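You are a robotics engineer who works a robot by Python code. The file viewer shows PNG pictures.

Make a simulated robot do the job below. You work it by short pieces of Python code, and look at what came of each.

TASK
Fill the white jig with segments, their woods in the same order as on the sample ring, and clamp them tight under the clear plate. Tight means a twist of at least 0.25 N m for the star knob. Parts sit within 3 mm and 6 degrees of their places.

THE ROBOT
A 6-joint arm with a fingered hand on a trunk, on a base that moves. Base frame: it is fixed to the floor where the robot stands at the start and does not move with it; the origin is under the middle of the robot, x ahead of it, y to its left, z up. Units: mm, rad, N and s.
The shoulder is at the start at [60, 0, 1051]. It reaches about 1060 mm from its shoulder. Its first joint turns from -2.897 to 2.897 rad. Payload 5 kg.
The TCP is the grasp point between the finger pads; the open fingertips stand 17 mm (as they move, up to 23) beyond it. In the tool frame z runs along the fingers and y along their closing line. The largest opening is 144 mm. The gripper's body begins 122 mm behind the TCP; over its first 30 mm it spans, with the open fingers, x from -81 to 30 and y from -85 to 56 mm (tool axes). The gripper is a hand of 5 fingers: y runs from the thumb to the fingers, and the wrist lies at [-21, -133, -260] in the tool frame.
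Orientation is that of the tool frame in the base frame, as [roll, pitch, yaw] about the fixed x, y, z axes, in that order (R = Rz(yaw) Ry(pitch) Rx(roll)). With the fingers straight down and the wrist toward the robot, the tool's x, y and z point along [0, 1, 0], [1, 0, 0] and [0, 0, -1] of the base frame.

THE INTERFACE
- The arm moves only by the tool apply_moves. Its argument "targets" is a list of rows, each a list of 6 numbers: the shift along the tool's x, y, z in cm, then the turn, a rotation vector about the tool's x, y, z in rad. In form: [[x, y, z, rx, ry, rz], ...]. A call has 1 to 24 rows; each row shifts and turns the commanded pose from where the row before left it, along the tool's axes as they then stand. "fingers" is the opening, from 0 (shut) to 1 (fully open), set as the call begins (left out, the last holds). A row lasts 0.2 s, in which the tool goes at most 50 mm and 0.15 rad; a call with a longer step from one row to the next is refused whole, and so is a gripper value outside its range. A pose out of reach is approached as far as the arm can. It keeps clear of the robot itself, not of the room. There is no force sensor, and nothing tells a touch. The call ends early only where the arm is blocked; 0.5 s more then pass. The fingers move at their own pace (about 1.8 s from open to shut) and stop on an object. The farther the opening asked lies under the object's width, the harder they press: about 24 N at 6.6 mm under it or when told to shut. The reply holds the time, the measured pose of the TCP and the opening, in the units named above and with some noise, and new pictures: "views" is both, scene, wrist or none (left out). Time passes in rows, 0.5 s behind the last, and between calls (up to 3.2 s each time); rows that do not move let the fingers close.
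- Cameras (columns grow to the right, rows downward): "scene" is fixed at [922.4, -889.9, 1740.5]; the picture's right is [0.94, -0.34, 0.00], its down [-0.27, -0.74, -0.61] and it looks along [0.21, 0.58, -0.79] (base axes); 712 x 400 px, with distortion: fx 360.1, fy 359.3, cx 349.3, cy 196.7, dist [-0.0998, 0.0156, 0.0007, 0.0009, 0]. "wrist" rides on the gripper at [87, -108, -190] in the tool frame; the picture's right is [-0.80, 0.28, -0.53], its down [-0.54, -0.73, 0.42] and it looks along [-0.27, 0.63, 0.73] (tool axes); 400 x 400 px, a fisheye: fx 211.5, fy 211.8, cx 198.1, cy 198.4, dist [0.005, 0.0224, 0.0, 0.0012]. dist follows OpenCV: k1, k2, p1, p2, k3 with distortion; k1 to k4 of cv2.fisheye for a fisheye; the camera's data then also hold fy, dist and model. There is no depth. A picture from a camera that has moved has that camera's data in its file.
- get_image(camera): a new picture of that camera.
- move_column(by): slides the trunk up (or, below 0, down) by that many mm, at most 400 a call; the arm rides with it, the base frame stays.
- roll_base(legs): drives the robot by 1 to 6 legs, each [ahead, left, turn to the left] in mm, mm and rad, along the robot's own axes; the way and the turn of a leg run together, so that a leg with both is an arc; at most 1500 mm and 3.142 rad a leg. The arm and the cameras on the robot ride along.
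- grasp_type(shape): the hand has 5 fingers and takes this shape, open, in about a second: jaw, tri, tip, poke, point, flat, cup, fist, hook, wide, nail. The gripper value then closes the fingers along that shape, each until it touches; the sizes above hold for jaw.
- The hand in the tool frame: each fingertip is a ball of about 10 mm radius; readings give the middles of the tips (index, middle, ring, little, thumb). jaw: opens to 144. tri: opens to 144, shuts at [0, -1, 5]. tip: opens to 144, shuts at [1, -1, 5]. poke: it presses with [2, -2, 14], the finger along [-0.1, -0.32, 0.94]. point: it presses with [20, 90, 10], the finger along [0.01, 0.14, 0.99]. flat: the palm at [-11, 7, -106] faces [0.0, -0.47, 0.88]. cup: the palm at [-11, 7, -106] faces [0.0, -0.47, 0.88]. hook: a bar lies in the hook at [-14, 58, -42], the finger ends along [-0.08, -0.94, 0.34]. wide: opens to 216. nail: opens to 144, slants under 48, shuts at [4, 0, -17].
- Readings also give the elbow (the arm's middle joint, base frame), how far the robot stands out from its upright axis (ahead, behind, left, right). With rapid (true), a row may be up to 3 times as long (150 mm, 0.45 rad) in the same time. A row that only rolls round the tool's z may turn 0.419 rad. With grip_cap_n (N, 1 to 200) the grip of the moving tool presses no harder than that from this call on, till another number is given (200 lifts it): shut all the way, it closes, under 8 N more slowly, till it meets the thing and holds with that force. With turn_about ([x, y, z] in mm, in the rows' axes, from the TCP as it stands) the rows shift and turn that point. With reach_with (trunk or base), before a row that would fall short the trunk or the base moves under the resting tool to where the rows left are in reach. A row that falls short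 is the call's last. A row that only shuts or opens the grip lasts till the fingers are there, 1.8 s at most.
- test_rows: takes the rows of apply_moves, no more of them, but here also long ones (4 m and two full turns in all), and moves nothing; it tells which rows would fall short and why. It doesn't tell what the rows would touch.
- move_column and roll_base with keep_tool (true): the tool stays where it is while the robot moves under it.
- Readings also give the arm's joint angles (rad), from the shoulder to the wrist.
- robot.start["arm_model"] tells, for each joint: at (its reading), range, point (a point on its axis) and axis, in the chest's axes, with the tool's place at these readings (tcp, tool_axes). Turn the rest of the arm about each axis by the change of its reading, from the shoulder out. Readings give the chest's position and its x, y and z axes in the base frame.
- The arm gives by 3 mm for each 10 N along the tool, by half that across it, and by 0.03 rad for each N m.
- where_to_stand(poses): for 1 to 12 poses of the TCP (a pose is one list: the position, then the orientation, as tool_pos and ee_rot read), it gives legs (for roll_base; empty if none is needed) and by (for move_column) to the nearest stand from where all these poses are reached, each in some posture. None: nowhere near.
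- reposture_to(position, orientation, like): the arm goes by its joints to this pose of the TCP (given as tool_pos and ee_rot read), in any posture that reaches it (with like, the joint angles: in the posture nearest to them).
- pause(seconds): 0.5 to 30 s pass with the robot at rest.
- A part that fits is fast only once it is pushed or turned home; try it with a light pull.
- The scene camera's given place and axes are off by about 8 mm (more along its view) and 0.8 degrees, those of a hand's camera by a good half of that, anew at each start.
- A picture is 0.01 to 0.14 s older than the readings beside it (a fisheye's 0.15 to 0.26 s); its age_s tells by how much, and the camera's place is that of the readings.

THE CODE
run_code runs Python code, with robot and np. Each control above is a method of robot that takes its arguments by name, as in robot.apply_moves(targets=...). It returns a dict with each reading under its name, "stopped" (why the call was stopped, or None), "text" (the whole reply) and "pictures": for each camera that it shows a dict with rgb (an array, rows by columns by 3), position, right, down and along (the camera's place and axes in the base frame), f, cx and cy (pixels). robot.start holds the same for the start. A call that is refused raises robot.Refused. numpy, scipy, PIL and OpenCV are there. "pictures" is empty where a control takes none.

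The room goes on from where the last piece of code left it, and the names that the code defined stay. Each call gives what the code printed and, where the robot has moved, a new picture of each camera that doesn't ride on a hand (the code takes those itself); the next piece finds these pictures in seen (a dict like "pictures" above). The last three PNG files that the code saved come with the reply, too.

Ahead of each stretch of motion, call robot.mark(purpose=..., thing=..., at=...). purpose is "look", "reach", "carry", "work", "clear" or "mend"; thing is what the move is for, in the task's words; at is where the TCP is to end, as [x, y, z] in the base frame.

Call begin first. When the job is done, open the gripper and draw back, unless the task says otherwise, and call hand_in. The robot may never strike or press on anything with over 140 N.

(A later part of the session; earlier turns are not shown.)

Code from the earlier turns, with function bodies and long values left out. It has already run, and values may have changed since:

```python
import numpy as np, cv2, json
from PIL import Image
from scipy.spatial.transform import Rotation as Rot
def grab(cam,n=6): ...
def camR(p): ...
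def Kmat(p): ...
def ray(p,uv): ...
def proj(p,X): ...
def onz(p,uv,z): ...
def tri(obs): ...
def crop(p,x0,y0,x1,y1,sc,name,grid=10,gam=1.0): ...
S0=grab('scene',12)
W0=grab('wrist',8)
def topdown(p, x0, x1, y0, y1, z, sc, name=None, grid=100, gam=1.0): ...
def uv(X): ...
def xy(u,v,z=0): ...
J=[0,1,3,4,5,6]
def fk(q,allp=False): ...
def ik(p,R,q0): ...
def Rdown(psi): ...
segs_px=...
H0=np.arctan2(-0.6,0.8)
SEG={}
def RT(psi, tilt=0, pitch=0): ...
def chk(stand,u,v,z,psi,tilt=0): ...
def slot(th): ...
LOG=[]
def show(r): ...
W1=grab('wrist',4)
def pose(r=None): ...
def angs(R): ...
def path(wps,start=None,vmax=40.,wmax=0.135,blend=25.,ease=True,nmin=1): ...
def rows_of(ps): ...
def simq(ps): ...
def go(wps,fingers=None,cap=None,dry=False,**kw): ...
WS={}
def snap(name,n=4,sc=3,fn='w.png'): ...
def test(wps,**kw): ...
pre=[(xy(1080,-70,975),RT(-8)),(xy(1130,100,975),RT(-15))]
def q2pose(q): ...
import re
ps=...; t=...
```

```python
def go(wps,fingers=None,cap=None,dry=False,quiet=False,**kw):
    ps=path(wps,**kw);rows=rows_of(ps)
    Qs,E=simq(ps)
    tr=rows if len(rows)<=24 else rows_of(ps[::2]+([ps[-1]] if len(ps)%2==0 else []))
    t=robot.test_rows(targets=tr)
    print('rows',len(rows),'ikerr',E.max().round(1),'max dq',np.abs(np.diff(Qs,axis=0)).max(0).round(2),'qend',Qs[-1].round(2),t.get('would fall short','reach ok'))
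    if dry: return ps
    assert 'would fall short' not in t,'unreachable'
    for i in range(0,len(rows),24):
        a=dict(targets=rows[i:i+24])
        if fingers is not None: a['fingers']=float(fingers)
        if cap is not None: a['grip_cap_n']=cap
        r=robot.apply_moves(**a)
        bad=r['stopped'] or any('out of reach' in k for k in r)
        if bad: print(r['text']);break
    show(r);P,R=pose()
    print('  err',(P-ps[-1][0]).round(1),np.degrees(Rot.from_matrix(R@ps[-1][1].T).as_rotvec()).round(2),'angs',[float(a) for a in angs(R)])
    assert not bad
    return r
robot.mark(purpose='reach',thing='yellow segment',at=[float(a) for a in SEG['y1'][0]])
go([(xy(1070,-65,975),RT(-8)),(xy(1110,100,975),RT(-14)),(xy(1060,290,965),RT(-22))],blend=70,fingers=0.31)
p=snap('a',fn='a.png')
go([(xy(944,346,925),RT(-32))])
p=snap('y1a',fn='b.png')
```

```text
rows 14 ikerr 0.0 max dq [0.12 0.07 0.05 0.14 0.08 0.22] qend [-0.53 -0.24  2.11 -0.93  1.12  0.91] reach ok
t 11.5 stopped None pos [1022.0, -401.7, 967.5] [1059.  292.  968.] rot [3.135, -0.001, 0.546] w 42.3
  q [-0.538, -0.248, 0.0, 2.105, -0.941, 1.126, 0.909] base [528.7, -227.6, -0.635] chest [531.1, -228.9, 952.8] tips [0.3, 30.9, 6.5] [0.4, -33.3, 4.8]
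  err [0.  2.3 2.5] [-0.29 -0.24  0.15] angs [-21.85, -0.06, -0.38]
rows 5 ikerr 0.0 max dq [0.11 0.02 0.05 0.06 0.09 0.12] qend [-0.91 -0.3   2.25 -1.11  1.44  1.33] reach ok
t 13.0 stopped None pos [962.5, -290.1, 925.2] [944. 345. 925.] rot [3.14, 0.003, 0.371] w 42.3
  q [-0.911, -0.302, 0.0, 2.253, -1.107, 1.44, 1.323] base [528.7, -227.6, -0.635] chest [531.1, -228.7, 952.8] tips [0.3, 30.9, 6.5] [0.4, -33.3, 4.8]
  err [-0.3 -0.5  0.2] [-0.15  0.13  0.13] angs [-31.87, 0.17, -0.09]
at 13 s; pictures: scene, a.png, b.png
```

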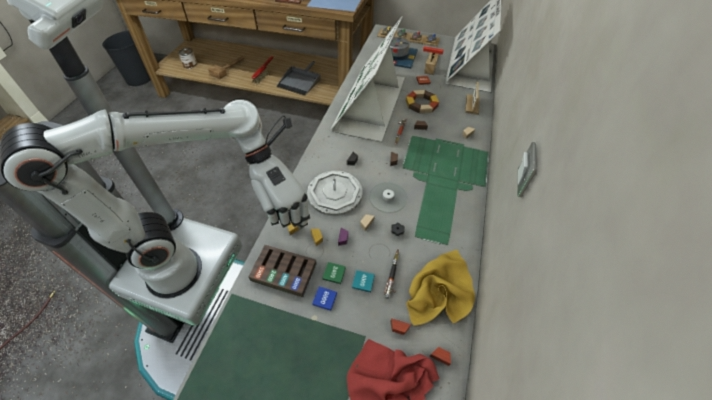

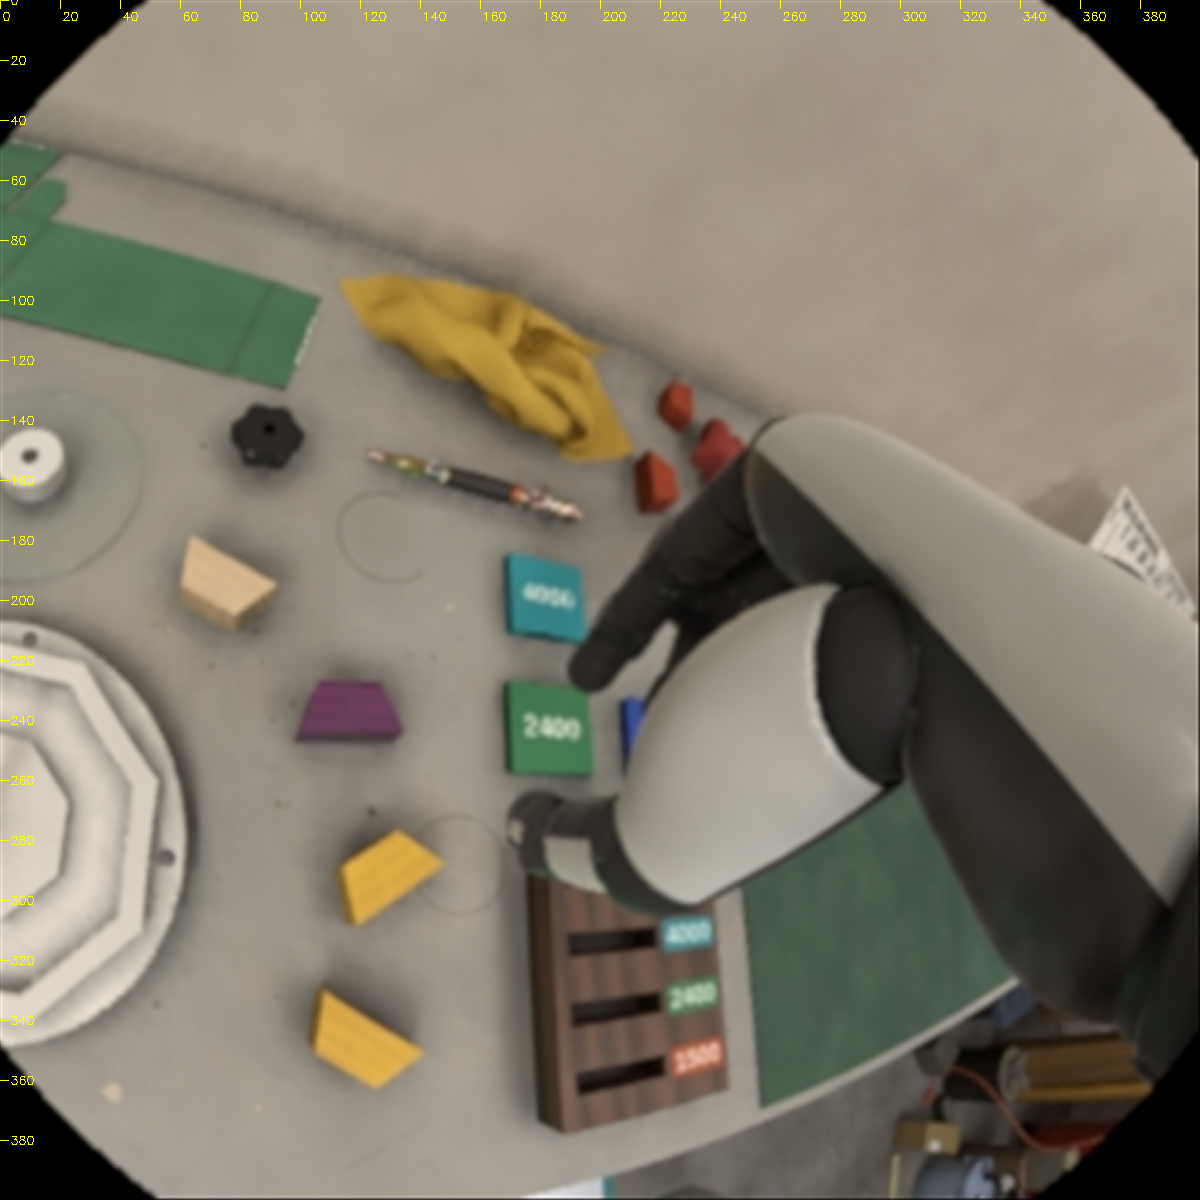

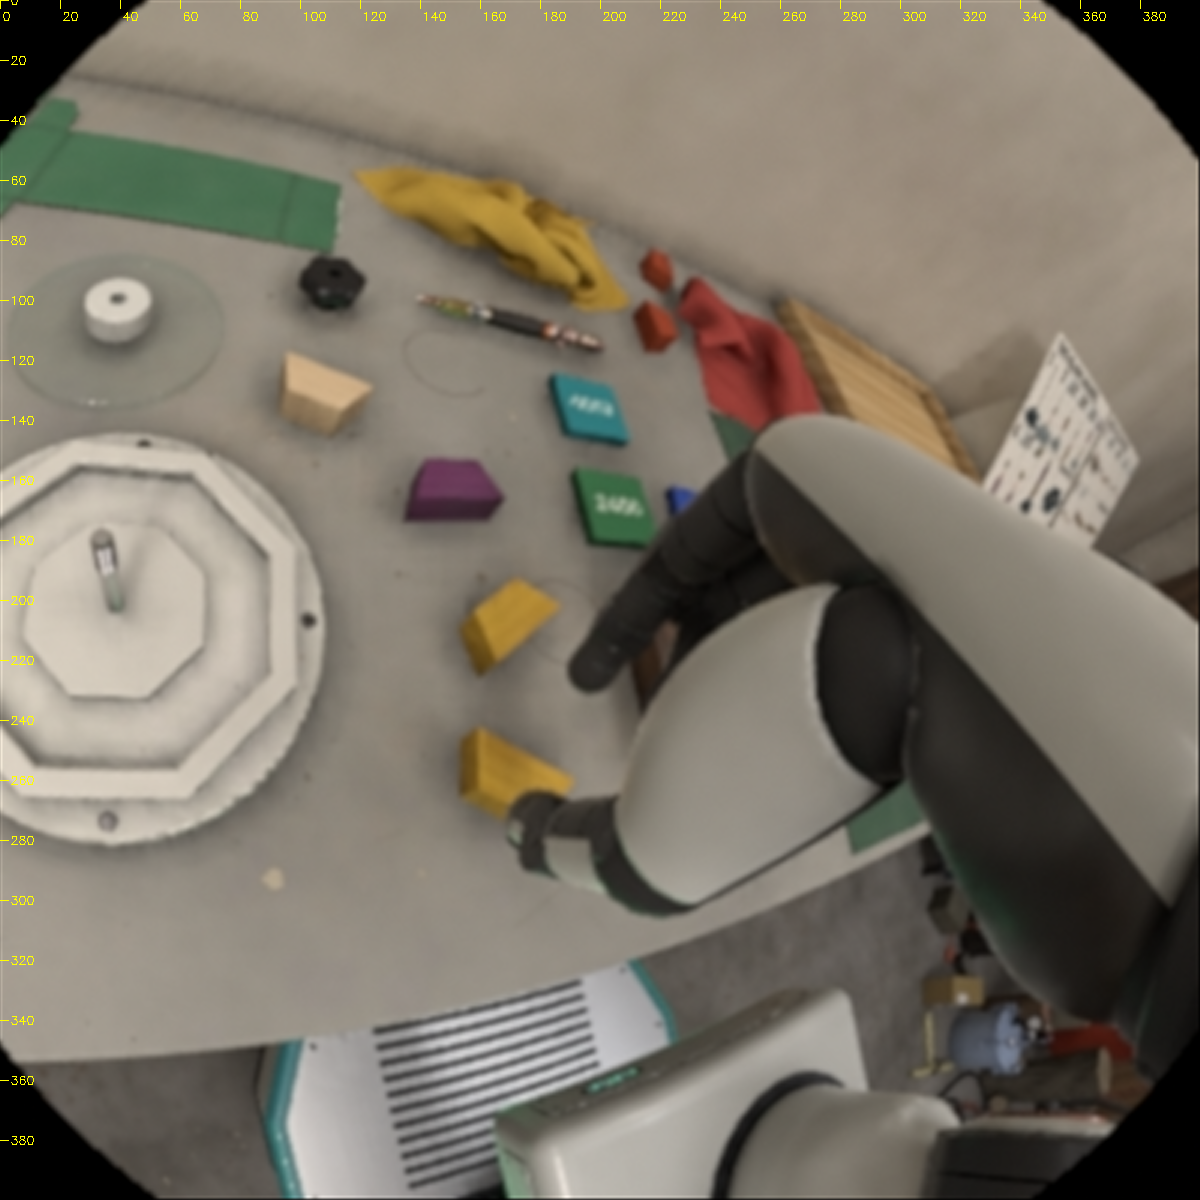

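```python
crop(WS['y1a'],0,135,125,290,9,'a.png',10,gam=1.6)
crop(WS['y1a'],80,70,230,300,6,'b.png',10)
crop(WS['a'],0,120,210,380,5.5,'c.png',10)
for k in WS:
    p=WS[k];print(k,(p['R'].T@(p['position']-p['P'])).round(2),(p['R'].T@camR(p)).round(4).ravel())
```

```text
1 [  90.99 -108.73 -188.65] [-0.7949 -0.5434 -0.27    0.2838 -0.7263  0.6261 -0.5363  0.421   0.7315]
0 [  89.33 -105.9  -188.24] [-0.7963 -0.5419 -0.2687  0.2822 -0.7258  0.6273 -0.535   0.4237  0.7309]
y1a [  89.97 -108.04 -189.64] [-0.7965 -0.5426 -0.267   0.286  -0.727   0.6243 -0.5328  0.4209  0.7342]
a [  89.05 -107.64 -189.42] [-0.7952 -0.5438 -0.2681  0.2839 -0.7247  0.6279 -0.5357  0.4232  0.7307]
at 13 s; pictures: a.png, b.png, c.png
```

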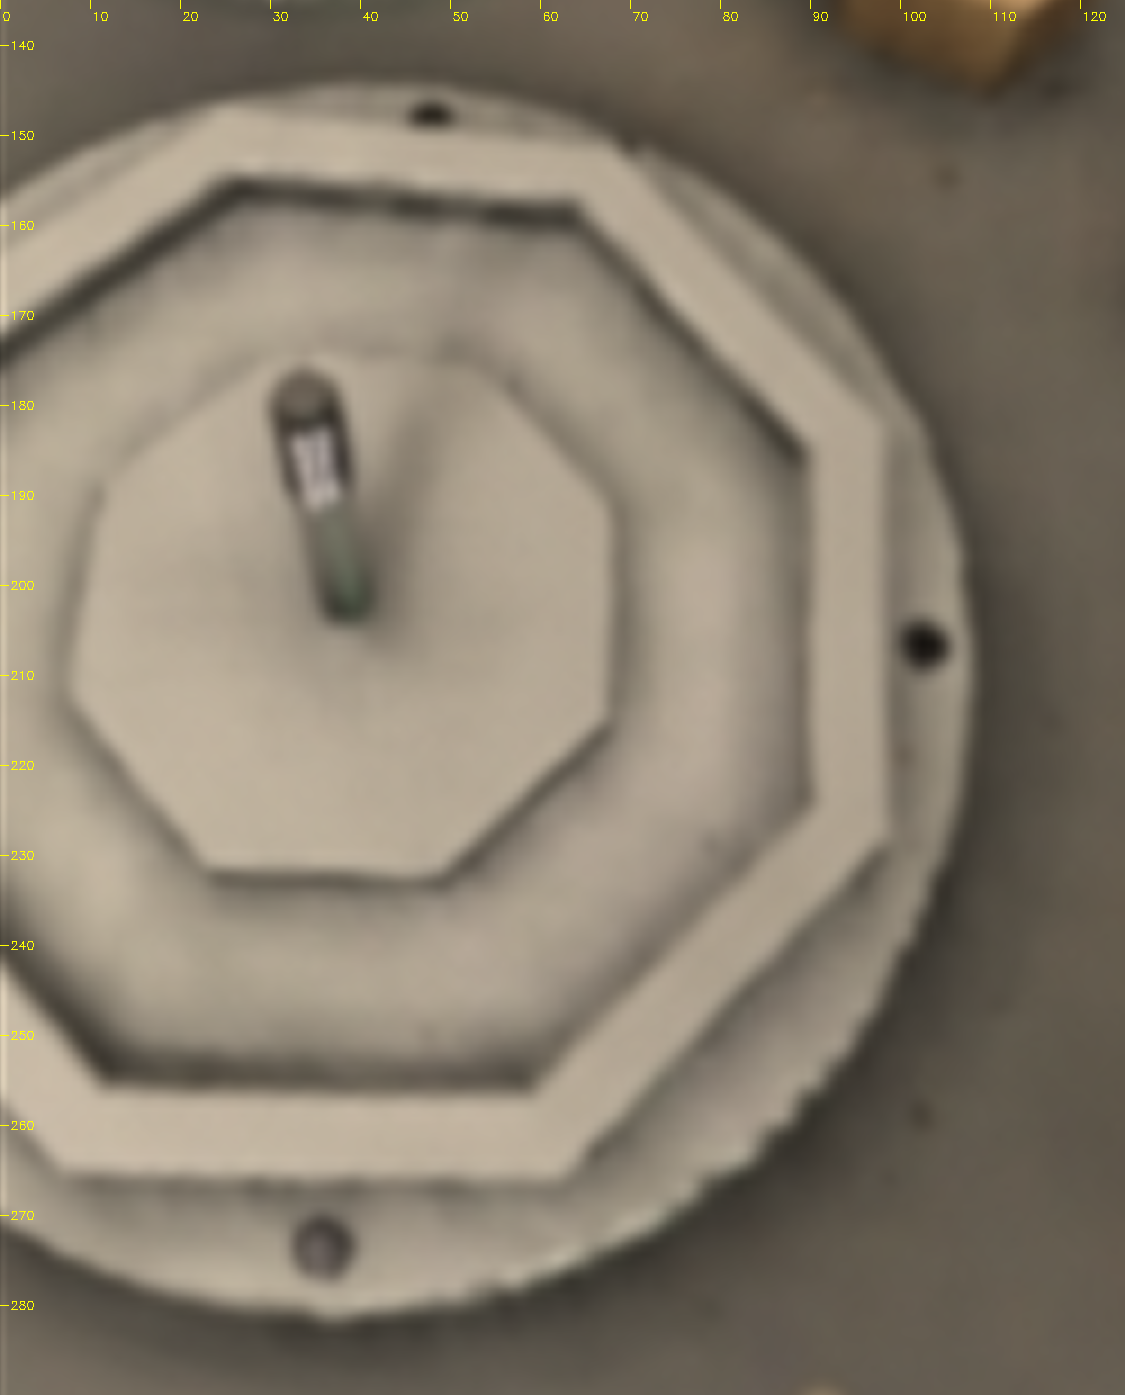

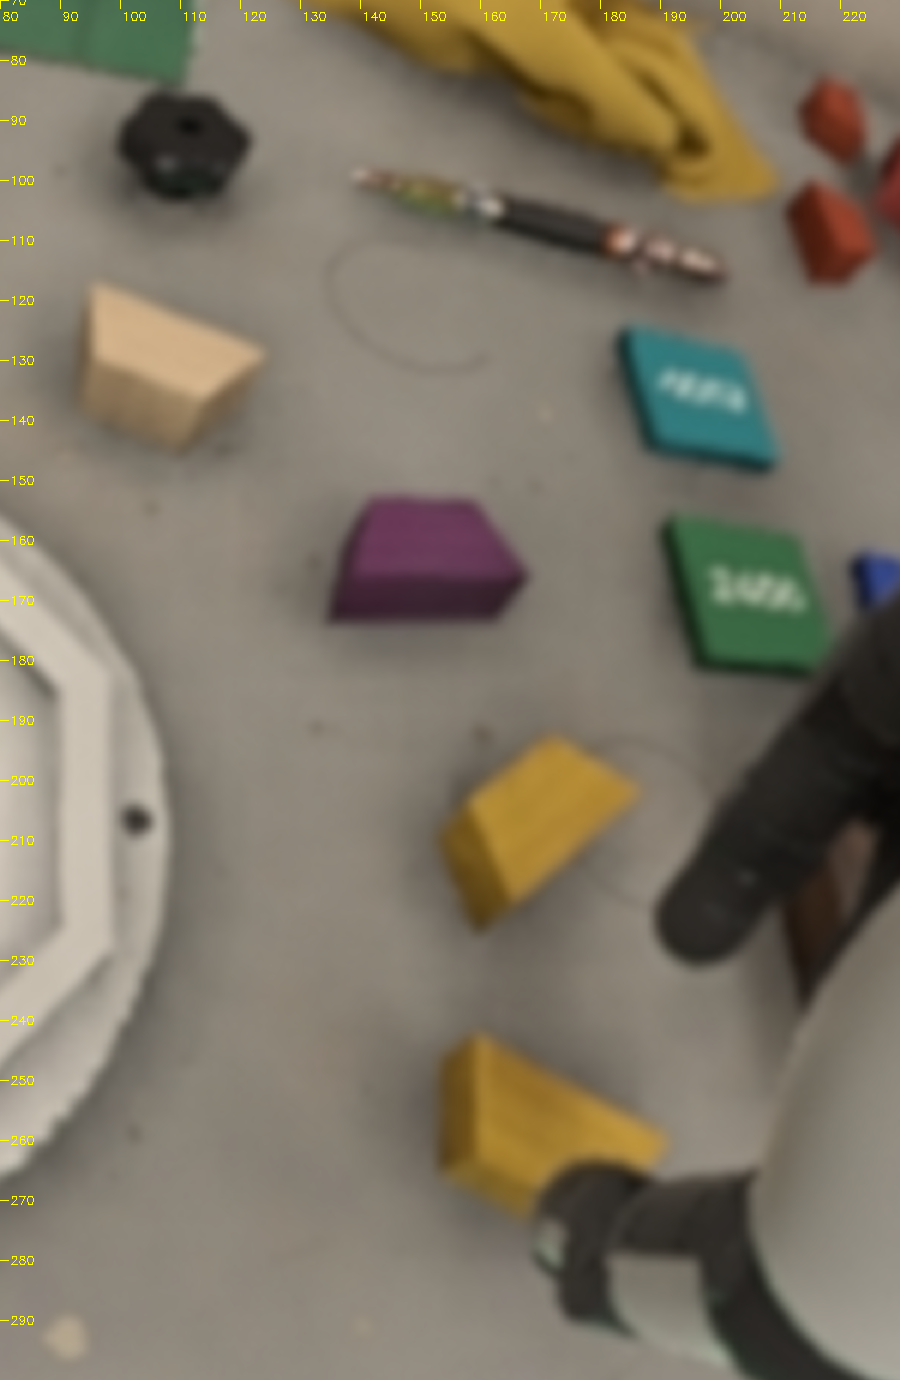

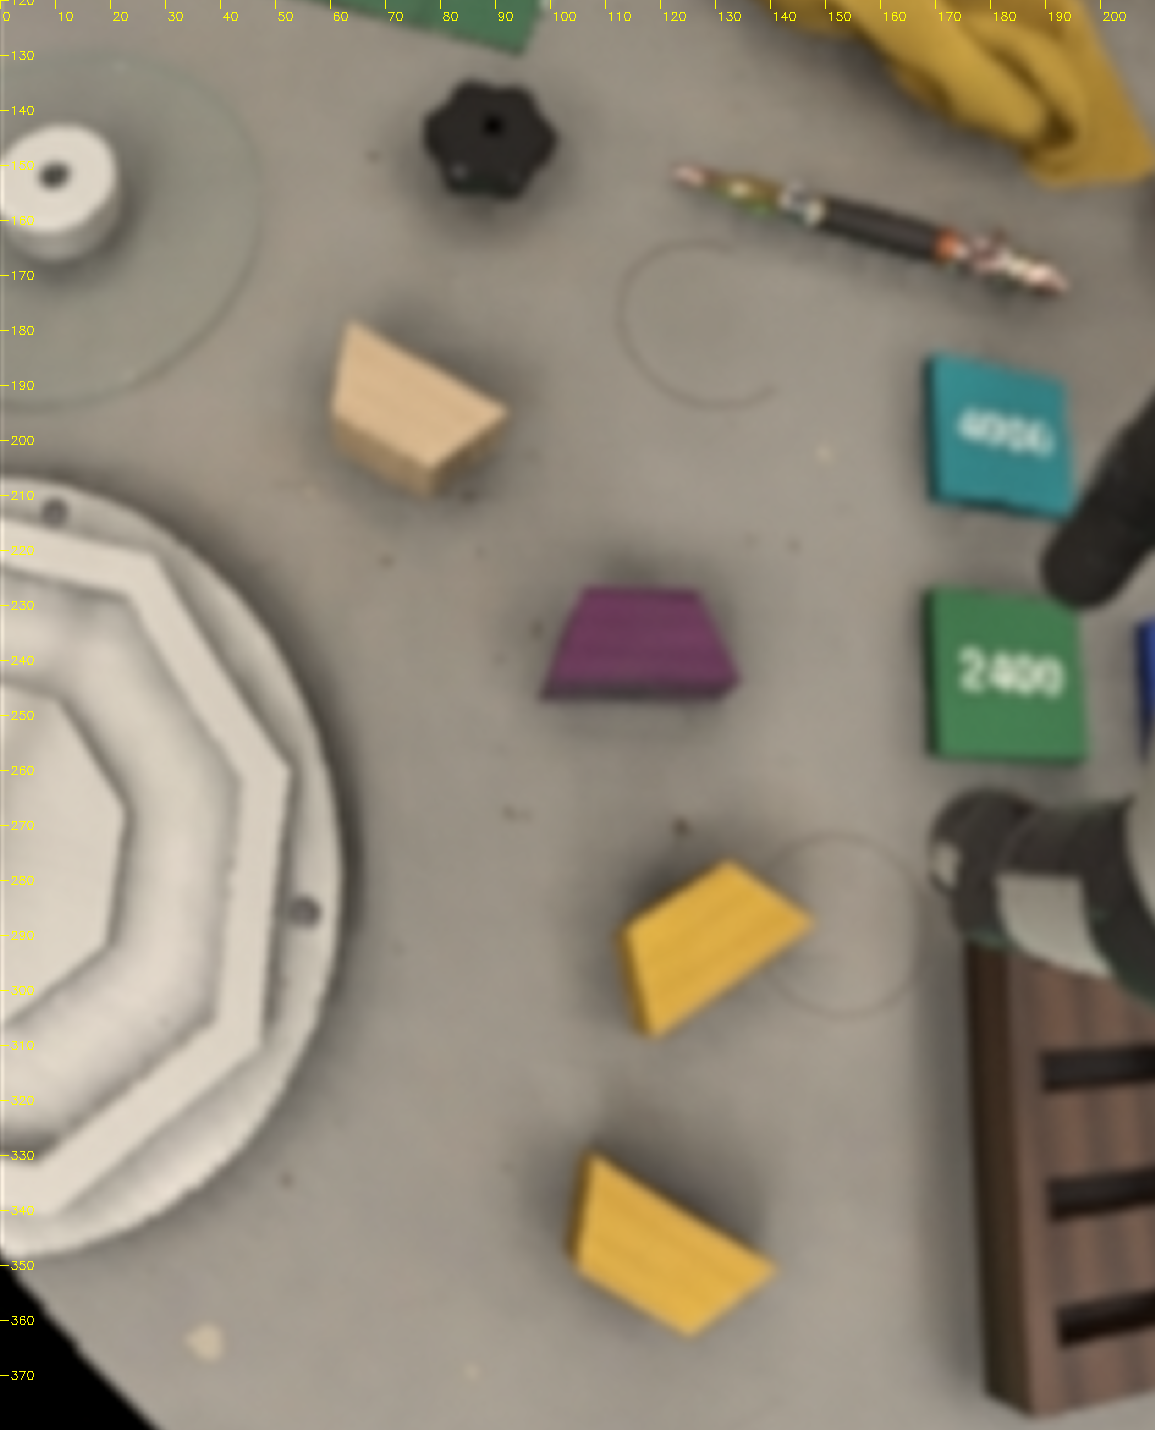

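```python
src=r'''
import numpy as np, cv2
from scipy.ndimage import map_coordinates
from scipy.sparse import lil_matrix
T22=np.tan(np.pi/8)
PAR={};PRI={}
def addp(n,v,sig=None):
    PAR[n]=np.array(v,float).ravel()
    if sig is not None: PRI[n]=(PAR[n].copy(),np.broadcast_to(np.array(sig,float),PAR[n].shape).copy())
VIEW={}
def addview(n,p,sig=(1,1,1,.003,.003,.003)):
    p['Rc']=camR(p);VIEW[n]=p;addp('v_'+n,np.zeros(6),sig)
def rv(v): return cv2.Rodrigues(np.array(v,float))[0]
def cam(n,P=None):
    P=P or PAR;p=VIEW[n];m=P['mw'] if p['model']=='fisheye' else P['ms'];d=P['v_'+n]
    R=rv(d[3:])@p['Rc']@rv(m[3:]);pos=p['position']+p['Rc']@m[:3]+d[:3]
    return pos,R
def cview(n):
    pos,R=cam(n);q=dict(VIEW[n]);q['position']=pos;q['right'],q['down'],q['along']=R.T;return q
def prj(n,X,P=None,cr=None):
    pos,R=cr or cam(n,P);p=VIEW[n];c=(np.reshape(X,(-1,3))-pos)@R;k=p['dist']
    if p['model']=='fisheye':
        r=np.maximum(np.hypot(c[:,0],c[:,1]),1e-9);th=np.arctan2(r,c[:,2]);t2=th*th;td=th*(1+t2*(k[0]+t2*(k[1]+t2*(k[2]+t2*k[3]))))
        x=td*c[:,0]/r;y=td*c[:,1]/r
    else:
        a=c[:,0]/c[:,2];b=c[:,1]/c[:,2];r2=a*a+b*b;g=1+k[0]*r2+k[1]*r2*r2
        x=a*g+2*k[2]*a*b+k[3]*(r2+2*a*a);y=b*g+k[2]*(r2+2*b*b)+2*k[3]*a*b
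    return np.stack([p['f']*x+p['cx'],p['fy']*y+p['cy']],1)
def seglocal(P):
    Lo,Li,D,h=P['sd']
    c=np.array([[D/2,-Lo/2],[D/2,Lo/2],[-D/2,Li/2],[-D/2,-Li/2]])
    return np.r_[np.c_[c,np.full(4,h)],np.c_[c,np.zeros(4)]]
def Rz(a): return np.array([[np.cos(a),-np.sin(a),0],[np.sin(a),np.cos(a),0],[0,0,1]])
def verts(o,P=None):
    P=P or PAR
    if o=='jig':
        x,y,th=P['jig'];ah,ai,ao,rs,hh,hr,hf,hs,Rd=P['jd'];z=P['zt'][0];a=th+np.pi/8+np.arange(8)*np.pi/4
        ring=lambda ap,zz:np.c_[x+ap/np.cos(np.pi/8)*np.cos(a),y+ap/np.cos(np.pi/8)*np.sin(a),np.full(8,z+zz)]
        b=th+np.arange(4)*np.pi/2
        return np.r_[ring(ai,hr),ring(ao,hr),ring(ah,hh),ring(ai,hf),ring(ah,hf),np.c_[x+rs*np.cos(b),y+rs*np.sin(b),np.full(4,z+hf+0.5)],[[x,y,z+hs],[x,y,z+hh]]]
    if o.startswith('s_'):
        x,y,ph=P[o];return seglocal(P)@Rz(ph).T+[x,y,P['zt'][0]]
    if o.startswith('j_'):
        x,y,ph=P[o];return seglocal(P)@Rz(ph).T+[x,y,P['zt'][0]+P['jd'][6]]
    if o.startswith('f_'):
        return seglocal(P)@(rv(P[o][3:])@FR0[o]).T+P[o][:3]
    if o.startswith('t_'): return np.r_[P[o],P['zt']][None]
    if o.startswith('p_'): return P[o][None]
FR0={}
def deps(o):
    if o=='jig': return ['jig','jd','zt']
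    if o.startswith('s_'): return [o,'sd','zt']
    if o.startswith('j_'): return [o,'sd','zt','jd']
    if o.startswith('f_'): return [o,'sd']
    if o.startswith('t_'): return [o,'zt']
    return [o]
OBS={}  # (view,obj,kind)->dict(i,j,t,uv,n,sig)
def addpt(v,o,idx,px,sig=0.5):
    idx=np.repeat(np.atleast_1d(idx),2);px=np.repeat(np.reshape(px,(-1,2)),2,0)
    OBS[(v,o,'p')]=dict(i=idx,j=idx,t=np.zeros(len(idx)),uv=px.astype(float),n=np.tile(np.eye(2),(len(idx)//2,1)),sig=sig)
def res1(key,P,cr=None):
    v,o,_=key;b=OBS[key];Vx=verts(o,P);X=Vx[b['i']]*(1-b['t'][:,None])+Vx[b['j']]*b['t'][:,None]
    return ((prj(v,X,P,cr)-b['uv'])*b['n']).sum(1)/b['sig']
def solve(free=None,keys=None,it=6,verbose=True):
    keys=[k for k in(keys or OBS) if len(OBS[k]['t'])]
    dep={k:deps(k[1])+['v_'+k[0],'mw' if VIEW[k[0]]['model']=='fisheye' else 'ms'] for k in keys}
    if free is None: free=sorted({d for k in keys for d in dep[k]})
    keys=[k for k in keys if any(d in free for d in dep[k])]
    off={};n=0
    for f in free: off[f]=n;n+=len(PAR[f])
    for _ in range(it):
        H=np.eye(n)*1e-6;g=np.zeros(n);allr=[]
        for k in keys:
            r=res1(k,PAR);w=1/(1+(r/1.5)**2);cols=[];Js=[];allr.append(r*OBS[k]['sig']);cr=cam(k[0])
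            for d in dep[k]:
                if d not in off: continue
                for a in range(len(PAR[d])):
                    e=1e-5;PAR[d][a]+=e;Js.append((res1(k,PAR,None if d[:2] in('v_','mw','ms') else cr)-r)/e);PAR[d][a]-=e;cols.append(off[d]+a)
            Jm=np.array(Js).T;H[np.ix_(cols,cols)]+=Jm.T@(Jm*w[:,None]);g[cols]+=Jm.T@(r*w)
        for f in free:
            if f in PRI:
                m,s=PRI[f];ix=off[f]+np.arange(len(m));H[ix,ix]+=1/s**2;g[ix]+=(PAR[f]-m)/s**2
        dx=-np.linalg.solve(H,g)
        for f in free: PAR[f]+=dx[off[f]:off[f]+len(PAR[f])]
    C=np.sqrt(np.diag(np.linalg.inv(H)));SD.update({f:C[off[f]:off[f]+len(PAR[f])] for f in free})
    a=np.concatenate(allr)
    if verbose: print('n',len(a),'rms',a.std().round(3),'mad',(1.48*np.median(abs(a))).round(3))
SD={}
def pp(*ns):
    for n in ns: print(n,np.round(PAR[n],4 if n[:2] in('v_','mw','ms') else 2).tolist(),'+-',np.round(SD.get(n,0),3).tolist())
'''
exec(src)
addp('mw',np.zeros(6),(3,3,3,.006,.006,.006));addp('ms',np.zeros(6),(6,6,10,.012,.012,.012))
addp('zt',[845],20);addp('sd',[51,30,25,20],5)
addp('jd',[36,63,73,80,12,16,8,60,87],10)
addp('jig',[*xy(1015,506)[:2],H0+np.radians(-45)])
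addview('S',S0,1e-3*np.array([1,1,1,.001,.001,.001]))
for k in('a','y1a'): addview(k,WS[k])
addview('0',W0);addview('1',W1)
for k in SEG: addp('s_'+k,[*SEG[k][0][:2],SEG[k][1]])
addp('s_pu',[1085,-372,H0+np.radians(185)])
def autopt(v,o,pxs,cands=None,sig=0.5):
    q=prj(v,verts(o));c=np.arange(len(q)) if cands is None else np.array(cands);pxs=np.array(pxs,float)
    idx=[c[np.argmin(np.linalg.norm(q[c]-p,axis=1))] for p in pxs]
    return idx,pxs
def free_pt(name,obs,table=False,sig=0.4):
    X,_=tri([(cview(v),px) for v,px in obs.items()])
    o=('t_' if table else 'p_')+name;addp(o,X[:2] if table else X)
    for v,px in obs.items(): addpt(v,o,0,px,sig)
free_pt('sp1',{'y1a':(91,292.7),'a':(37.3,364)},True)
free_pt('sp2',{'y1a':(160,192.2),'a':(124,270.4),'S':(327,239.8)},True)
free_pt('sp3',{'y1a':(102.4,258.8),'a':(52,334.5)},True)
free_pt('sp4',{'y1a':(132.8,191),'a':(93,268)},True)
free_pt('sp5',{'y1a':(171,138.7),'a':(150,202.5)},True)
free_pt('sp6',{'y1a':(105.2,154.5),'a':(70.3,222)},True)
free_pt('knob',{'y1a':(111.7,90.7),'a':(89.6,142.6),'S':(397.4,227.7)})
free_pt('hub',{'y1a':(39,99.5),'a':(9.8,151.8),'S':(388.2,193.3)})
solve();pp('zt','mw','ms','v_a','v_y1a','p_knob','p_hub')
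def overlay(v,objs,box,sc,name,gam=1.0,showobs=False):
    x0,y0,x1,y1=box;o=crop(VIEW[v],x0,y0,x1,y1,sc,None,10,gam)
    for ob in objs:
        Vx=verts(ob)
        if ob=='jig': E=[(b+i,b+(i+1)%8) for b in(0,8,16) for i in range(8)]+[(44,45)]+[(i,i) for i in range(40,44)]
        elif len(Vx)==8: E=[(i,(i+1)%4) for i in range(4)]+[(4+i,4+(i+1)%4) for i in range(4)]+[(i,i+4) for i in range(4)]
        else: E=[(0,0)]
        for i,j in E:
            q=(prj(v,Vx[i]+np.linspace(0,1,6)[:,None]*(Vx[j]-Vx[i]))-[x0,y0])*sc
            if i==j: cv2.circle(o,tuple(np.int32(q[0])),3,(0,255,255),1)
            else: cv2.polylines(o,[np.int32(q*16)],False,(0,255,255) if (ob=='jig' or max(i,j)<4) else (0,120,255),1,cv2.LINE_AA,4)
        if showobs and (v,ob,'e') in OBS:
            for q in (OBS[(v,ob,'e')]['uv']-[x0,y0])*sc: cv2.circle(o,tuple(np.int32(q)),2,(255,0,0),-1)
    if name: Image.fromarray(o).save(name)
    return o
overlay('y1a',['jig','s_y1','s_y2','s_c1','s_pu'],(0,80,240,300),5,'a.png')
overlay('a',['jig','s_y1','s_y2','s_c1','s_pu'],(0,120,240,380),4,'b.png')
overlay('S',['jig','s_y1','s_y2','s_c1','s_pu'],(280,160,420,260),8,'c.png');
```

```text
n 38 rms 0.144 mad 0.091
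zt [854.64] +- [4.525]
mw [0.4626, -0.3901, 2.0517, 0.0016, 0.0037, 0.0058] +- [2.849, 2.879, 2.865, 0.005, 0.005, 0.005]
ms [-0.474, -3.5184, -4.0507, 0.0125, -0.0032, -0.0044] +- [5.429, 5.409, 8.65, 0.006, 0.006, 0.008]
v_a [0.8922, 0.1054, -0.8148, 0.0012, -0.0012, -0.0002] +- [0.88, 0.909, 0.868, 0.003, 0.003, 0.002]
v_y1a [-0.8974, -0.1592, 0.6988, -0.002, 0.0006, -0.0011] +- [0.878, 0.922, 0.874, 0.003, 0.003, 0.002]
p_knob [1245.26, -390.02, 875.16] +- [4.026, 3.685, 4.636]
p_hub [1270.08, -262.18, 873.95] +- [4.235, 3.365, 4.857]
at 13 s; pictures: a.png, b.png, c.png
```

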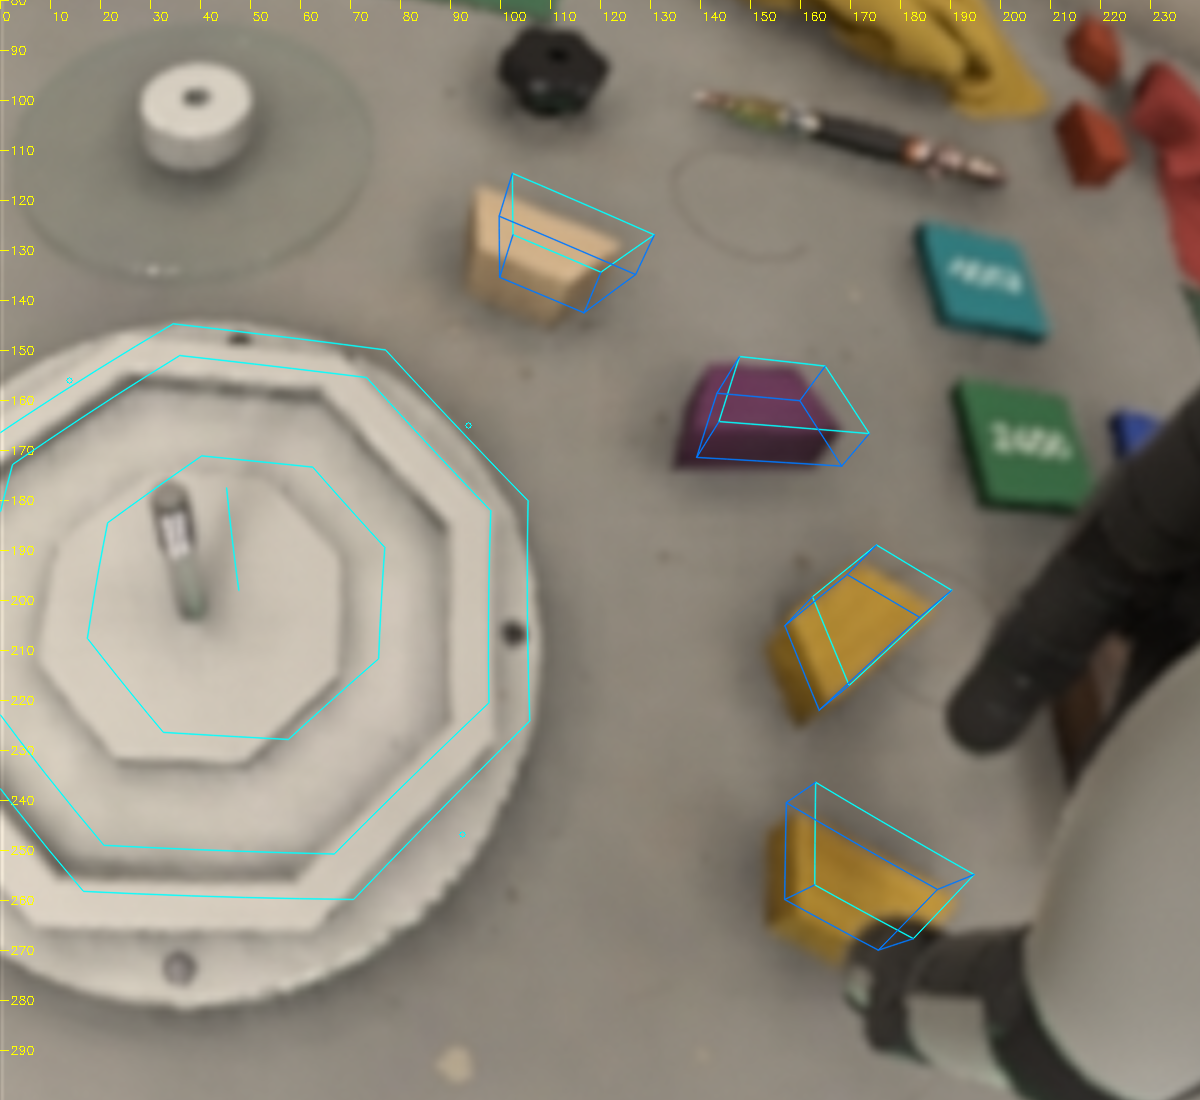

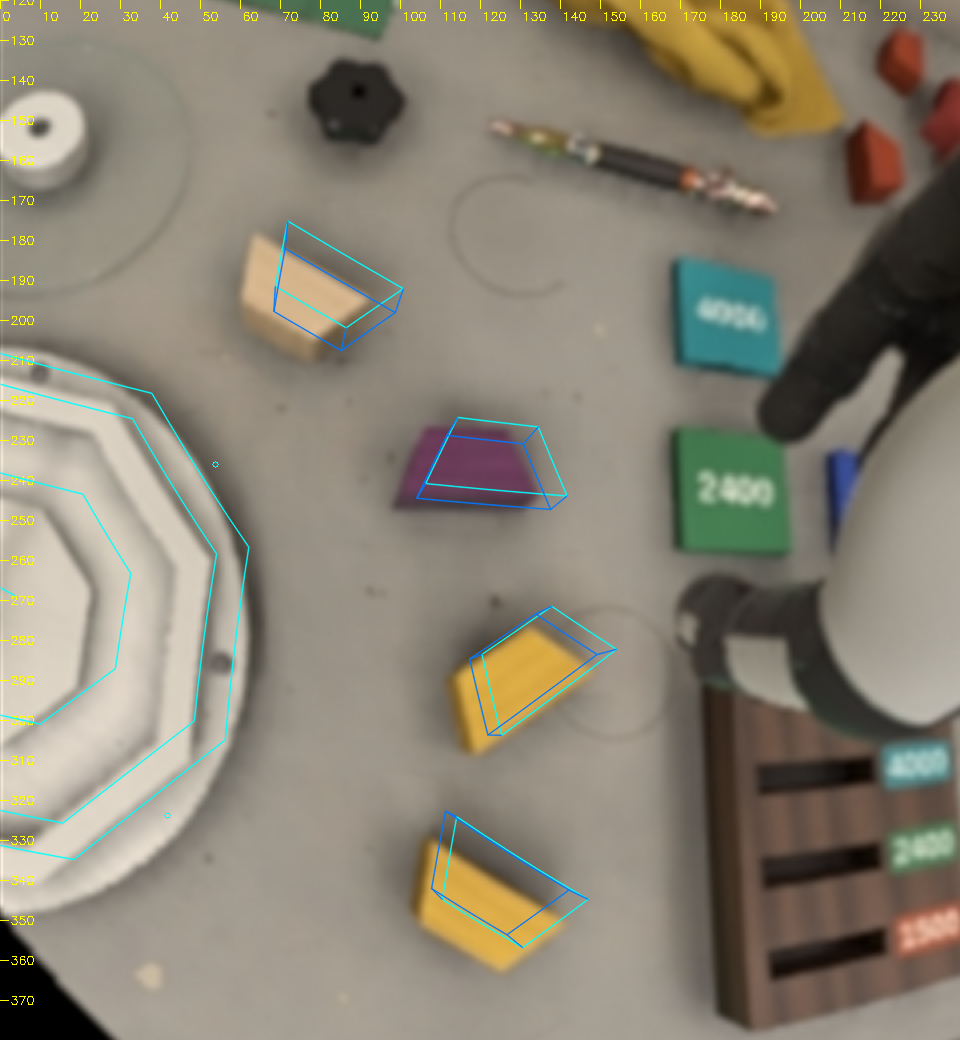

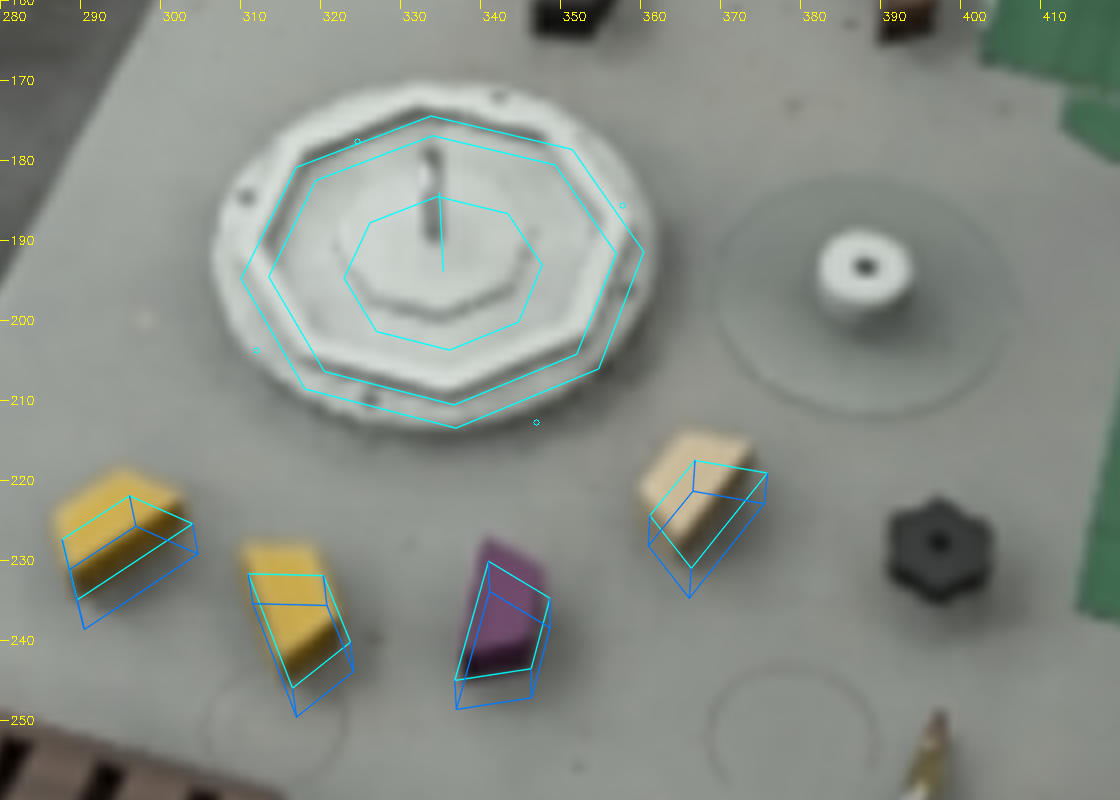

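```python
PAR['jig'][2]=H0
def mp(v,o,pxs,cands,shift,sig=0.5):
    pxs=np.array(pxs,float);idx,_=autopt(v,o,pxs+shift,cands)
    k=(v,o,'p')
    if k in OBS: idx=list(OBS[k]['i'][::2])+idx;pxs=np.r_[OBS[k]['uv'][::2],pxs]
    addpt(v,o,idx,pxs,sig)
sh={'y1a':(7,-4),'a':(8,-4),'S':(1,3.5)}
mp('y1a','jig',[(25,154.5),(64,157.3),(89.7,185),(90.2,224.8),(59.3,256.2),(11.2,255.8)],range(8),sh['y1a'])
mp('y1a','jig',[(23,147),(68,150.5),(98,182),(98.5,228.7),(62.5,266),(7,265)],range(8,16),sh['y1a'])
mp('y1a','jig',[(67.8,190.5),(67.5,215.5),(48.8,232),(23,231.5),(7.7,213),(11.5,189)],range(16,24),sh['y1a'])
mp('y1a','jig',[(25.5,158),(63,160.8)],range(24,32),sh['y1a'])
mp('y1a','jig',[(102.6,206.6),(35.9,273.6),(47.8,148)],range(40,44),sh['y1a'])
mp('y1a','jig',[(33.6,179.3)],[44],sh['y1a']);mp('y1a','jig',[(38.2,201.3)],[45],sh['y1a'])
mp('a','jig',[(23.5,228),(44,262),(39.5,305.3),(8,331.3)],range(8),sh['a'])
mp('a','jig',[(27.7,221),(52.7,260),(47.3,310),(10.5,340)],range(8,16),sh['a'])
mp('a','jig',[(10,247),(22.5,268),(19.3,291.5)],range(16,24),sh['a'])
mp('a','jig',[(10,213.2),(55.2,285.9)],range(40,44),sh['a'])
mp('S','jig',[(332.5,173.3),(348,176.8),(355.5,188),(351.5,200.5),(335.5,207),(319,202.5),(312.5,190.5),(318,178.8)],range(8),sh['S'],0.7)
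mp('S','jig',[(310.8,184.6),(342.3,171.9),(358.3,196.3),(326.3,209.8)],range(40,44),sh['S'])
mp('S','jig',[(333.9,178.7)],[44],sh['S']);mp('S','jig',[(334.2,189.5)],[45],sh['S'])
for v,o,top,bot in[('y1a','c1',[(95.8,116.8),(124.3,129),(113,136.5),(95.8,129.3)],[(109.8,145),(93.5,137.5)]),
 ('y1a','pu',[(141.5,152.7),(159,153.3),(168,166),(139,165.7)],[(134.7,173.7),(162.7,173.5)]),
 ('y1a','y2',[(172.5,192.5),(186.7,202),(164.5,220.5),(158,204.5)],[(160,225.5),(153.3,209.5)]),
 ('y1a','y1',[(159.8,242),(191.5,260.3),(159.5,262.5)],[(153.5,246.5),(153,265)]),
 ('a','c1',[(63.7,177.8),(92.8,194.8),(79,204.5),(60.5,195)],[(77.5,210.3)]),
 ('a','pu',[(106.3,226.3),(126.8,227.3),(134.8,244),(99.7,243.8)],[(97.7,247.5)]),
 ('a','y2',[(132.6,276.2),(148.2,287.7),(118.7,309.3),(113.8,289)],[]),
 ('a','y1',[(107.5,329.3),(141.6,351),(125.5,363),(105.3,350.8)],[])]:
    mp(v,'s_'+o,top,range(4),sh[v])
    if bot: mp(v,'s_'+o,bot,range(4,8),sh[v])
for k in segs_px: mp('S','s_'+k,segs_px[k],range(4),sh['S'],0.7)
addpt('0','jig',[44,45],[(198.3,78.3),(193.5,85.5)],0.7)
addpt('0','p_hub',0,(214.2,83.6),0.8)
solve(it=8);pp('zt','mw','ms','v_a','v_y1a','sd','jd','jig','s_y1')
src2=r'''
def handmask(v,uvs):
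    p=VIEW[v]
    if 'mask' not in p:
        m=np.zeros(p['rgb'].shape[:2],np.uint8)
        if p['model']=='fisheye':
            cv2.fillPoly(m,[np.int32([(246,147),(262,135),(290,138),(399,200),(399,399),(340,345),(300,275),(230,308),(200,300),(201,265),(214,232),(222,205),(215,185)])],1)
            tips=np.array(p['r']['fingertips']);Rc=np.array([[-0.7956,-0.543,-0.2685],[0.284,-0.726,0.6264],[-0.535,0.4222,0.7318]])
            q=dict(p);q['position']=np.array([87,-108,-190.]);q['right'],q['down'],q['along']=Rc.T
            a=proj(q,tips[0])[0]+TIPOFF;b=proj(q,tips[4])[0]+TIPOFF
            cv2.line(m,tuple(np.int32(a)),(228,192),1,21);cv2.line(m,tuple(np.int32(b)),tuple(np.int32(b+[3,8])),1,25);cv2.line(m,tuple(np.int32(b+[3,6])),(210,282),1,29)
            g=np.hypot(*np.meshgrid(np.arange(400)-198,np.arange(400)-198));m[g>240]=1
        m[:3]=1;m[-3:]=1;m[:,:3]=1;m[:,-3:]=1;p['mask']=m
    m=p['mask'];x=np.clip(np.round(uvs[:,0]).astype(int),0,m.shape[1]-1);y=np.clip(np.round(uvs[:,1]).astype(int),0,m.shape[0]-1)
    return m[y,x]>0
TIPOFF=np.array([0.,0.])
OCC={}
def occluded(v,o,uvs):
    bad=handmask(v,uvs)
    for poly in OCC.get(v,[]):
        if poly[0]==o: continue
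        bad|=np.array([cv2.pointPolygonTest(poly[1],(float(a),float(b)),True)>-2 for a,b in uvs],bool)
    return bad
def edges(v,o,rng=2.5,step=3.,sig=0.5,thr=6):
    Vx=verts(o);pos,R=cam(v);E=[]
    if o=='jig':
        for b in(0,8,16):
            for i in range(8):
                E.append((b+i,b+(i+1)%8,'in' if b==0 else 'out'))
    else:
        c=Vx.mean(0);up=Vx[0]-Vx[4];up/=np.linalg.norm(up)
        for i in range(4):
            j=(i+1)%4;m=(Vx[i]+Vx[j])/2;n=np.cross(Vx[j]-Vx[i],up);n*=np.sign(n@(m-c))
            front=n@(pos-m)>0
            if front:
                q=prj(v,Vx[[i,j,i+4]]);d=(q[1]-q[0])/np.linalg.norm(q[1]-q[0]);wd=abs(d[0]*(q[2]-q[0])[1]-d[1]*(q[2]-q[0])[0])
                if wd>3: E+=[(i,j,None),(i+4,j+4,None)]
                elif wd<0.8: E.append((i,j,None))
            else: E.append((i,j,None))
    I=[];Jx=[];T=[];UV=[];N=[];img=VIEW[v]['rgb'];s=np.arange(-rng-1,rng+1.01,0.25)
    for i,j,kind in E:
        q=prj(v,Vx[[i,j]]);L=np.linalg.norm(q[1]-q[0])
        if L<7 or L>200: continue
        n=max(1,int((L-5)/step));t=(2.5+(np.arange(n)+.5)/n*(L-5))/L
        X=Vx[i]+t[:,None]*(Vx[j]-Vx[i]);u=prj(v,X);d=prj(v,X+0.01*(Vx[j]-Vx[i]))-u;d/=np.linalg.norm(d,axis=1,keepdims=True);nn=np.c_[-d[:,1],d[:,0]]
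        if kind:
            c=Vx[45];out=prj(v,X+0.02*(X-[c[0],c[1],X[0,2]]))-u;nn*=np.sign((nn*out).sum(1))[:,None]
            if kind=='in': nn=-nn
        ok=~(occluded(v,o,u)|occluded(v,o,u+2*nn)|occluded(v,o,u-2*nn))
        for a in np.where(ok)[0]:
            G=u[a]+s[None,:,None]*nn[a]+np.array([-1,0,1])[:,None,None]*d[a]
            pr=np.stack([map_coordinates(VIEW[v].setdefault('sp%d'%c_,spline_filter(img[...,c_])) if 'sp%d'%c_ not in VIEW[v] else VIEW[v]['sp%d'%c_],[G[...,1],G[...,0]],order=3,prefilter=False,mode='nearest').mean(0) for c_ in range(3)],1)
            gr=(pr[4:]-pr[:-4]);ss=s[2:-2]
            if kind: g=-gr.mean(1)
            else:
                lum=gr.mean(1,keepdims=True);g=np.sqrt(((gr-lum)**2).sum(1)*2+lum[:,0]**2*0.6)
            b=np.argmax(g*np.exp(-0.5*(ss/(rng*1.2))**2))
            while 0<b<len(g)-1 and (g[b+1]>g[b] or g[b-1]>g[b]): b+=1 if g[b+1]>g[b-1] else -1
            if b==0 or b==len(g)-1 or g[b]<thr: continue
            of=ss[b]+0.25*0.5*(g[b-1]-g[b+1])/(g[b-1]-2*g[b]+g[b+1])
            I.append(i);Jx.append(j);T.append(t[a]);UV.append(u[a]+of*nn[a]);N.append(nn[a])
    OBS[(v,o,'e')]=dict(i=np.array(I,int),j=np.array(Jx,int),t=np.array(T),uv=np.array(UV).reshape(-1,2),n=np.array(N).reshape(-1,2),sig=sig)
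    return len(I)
from scipy.ndimage import spline_filter
'''
exec(src2)
for rep in range(2):
    for v in('y1a','a','S'):
        for o in['jig','s_y1','s_y2','s_c1','s_pu']: edges(v,o)
    for o in['s_r1','s_r2','s_b1','s_b2','s_c2']: edges('S',o)
    solve()
pp('zt','mw','ms','v_a','v_y1a','sd','jd','jig','s_y1')
overlay('y1a',['jig','s_y1','s_y2','s_c1','s_pu'],(0,80,240,300),5,'a.png',showobs=True)
overlay('a',['jig','s_y1','s_y2','s_c1','s_pu'],(0,120,240,380),4,'b.png',showobs=True)
overlay('S',['jig','s_y1','s_y2','s_c1','s_pu'],(280,160,420,260),8,'c.png');
```

```text
n 294 rms 0.405 mad 0.32
zt [857.51] +- [4.008]
mw [0.7988, -0.6629, 2.4501, 0.0027, 0.0024, 0.009] +- [2.78, 2.572, 2.732, 0.003, 0.004, 0.004]
ms [-1.8138, -5.1848, 0.7572, 0.0119, -0.003, -0.0099] +- [4.938, 4.925, 7.641, 0.005, 0.005, 0.005]
v_a [1.0643, -0.042, -0.4184, 0.0024, -0.0003, -0.0] +- [0.854, 0.879, 0.79, 0.003, 0.003, 0.002]
v_y1a [-1.0211, -0.075, 0.3417, -0.0038, -0.0011, -0.0012] +- [0.856, 0.897, 0.764, 0.002, 0.002, 0.002]
sd [49.54, 29.75, 24.04, 20.71] +- [0.534, 0.425, 0.323, 0.551]
jd [35.3, 62.25, 72.29, 79.19, 17.02, 19.47, 12.52, 67.23, 87.0] +- [0.367, 0.562, 0.655, 0.73, 0.997, 0.846, 0.931, 1.307, 10.0]
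jig [1115.21, -191.73, -0.63] +- [2.792, 2.857, 0.005]
s_y1 [962.56, -279.87, -1.21] +- [2.719, 2.712, 0.011]
n 870 rms 0.366 mad 0.226
n 874 rms 0.364 mad 0.228
zt [855.98] +- [3.868]
mw [1.3076, -0.4875, 3.2372, 0.0025, -0.0004, 0.0105] +- [2.759, 2.546, 2.687, 0.003, 0.003, 0.004]
ms [-3.1706, -7.8217, 0.8885, 0.0086, -0.0012, -0.0102] +- [4.492, 4.5, 7.372, 0.004, 0.004, 0.004]
v_a [1.1647, -0.218, -0.4917, 0.0025, -0.0001, -0.0002] +- [0.834, 0.867, 0.76, 0.003, 0.002, 0.002]
v_y1a [-1.1233, 0.06, 0.3324, -0.003, -0.0018, -0.0008] +- [0.838, 0.887, 0.741, 0.002, 0.002, 0.002]
sd [49.86, 29.94, 24.44, 20.83] +- [0.484, 0.371, 0.231, 0.339]
jd [35.38, 62.34, 72.29, 79.27, 18.19, 20.58, 13.32, 68.05, 87.0] +- [0.298, 0.506, 0.585, 0.698, 0.606, 0.551, 0.743, 1.158, 10.0]
jig [1115.43, -191.91, -0.63] +- [2.716, 2.792, 0.005]
s_y1 [962.71, -280.1, -1.2] +- [2.629, 2.635, 0.009]
at 13 s; pictures: a.png, b.png, c.png
```

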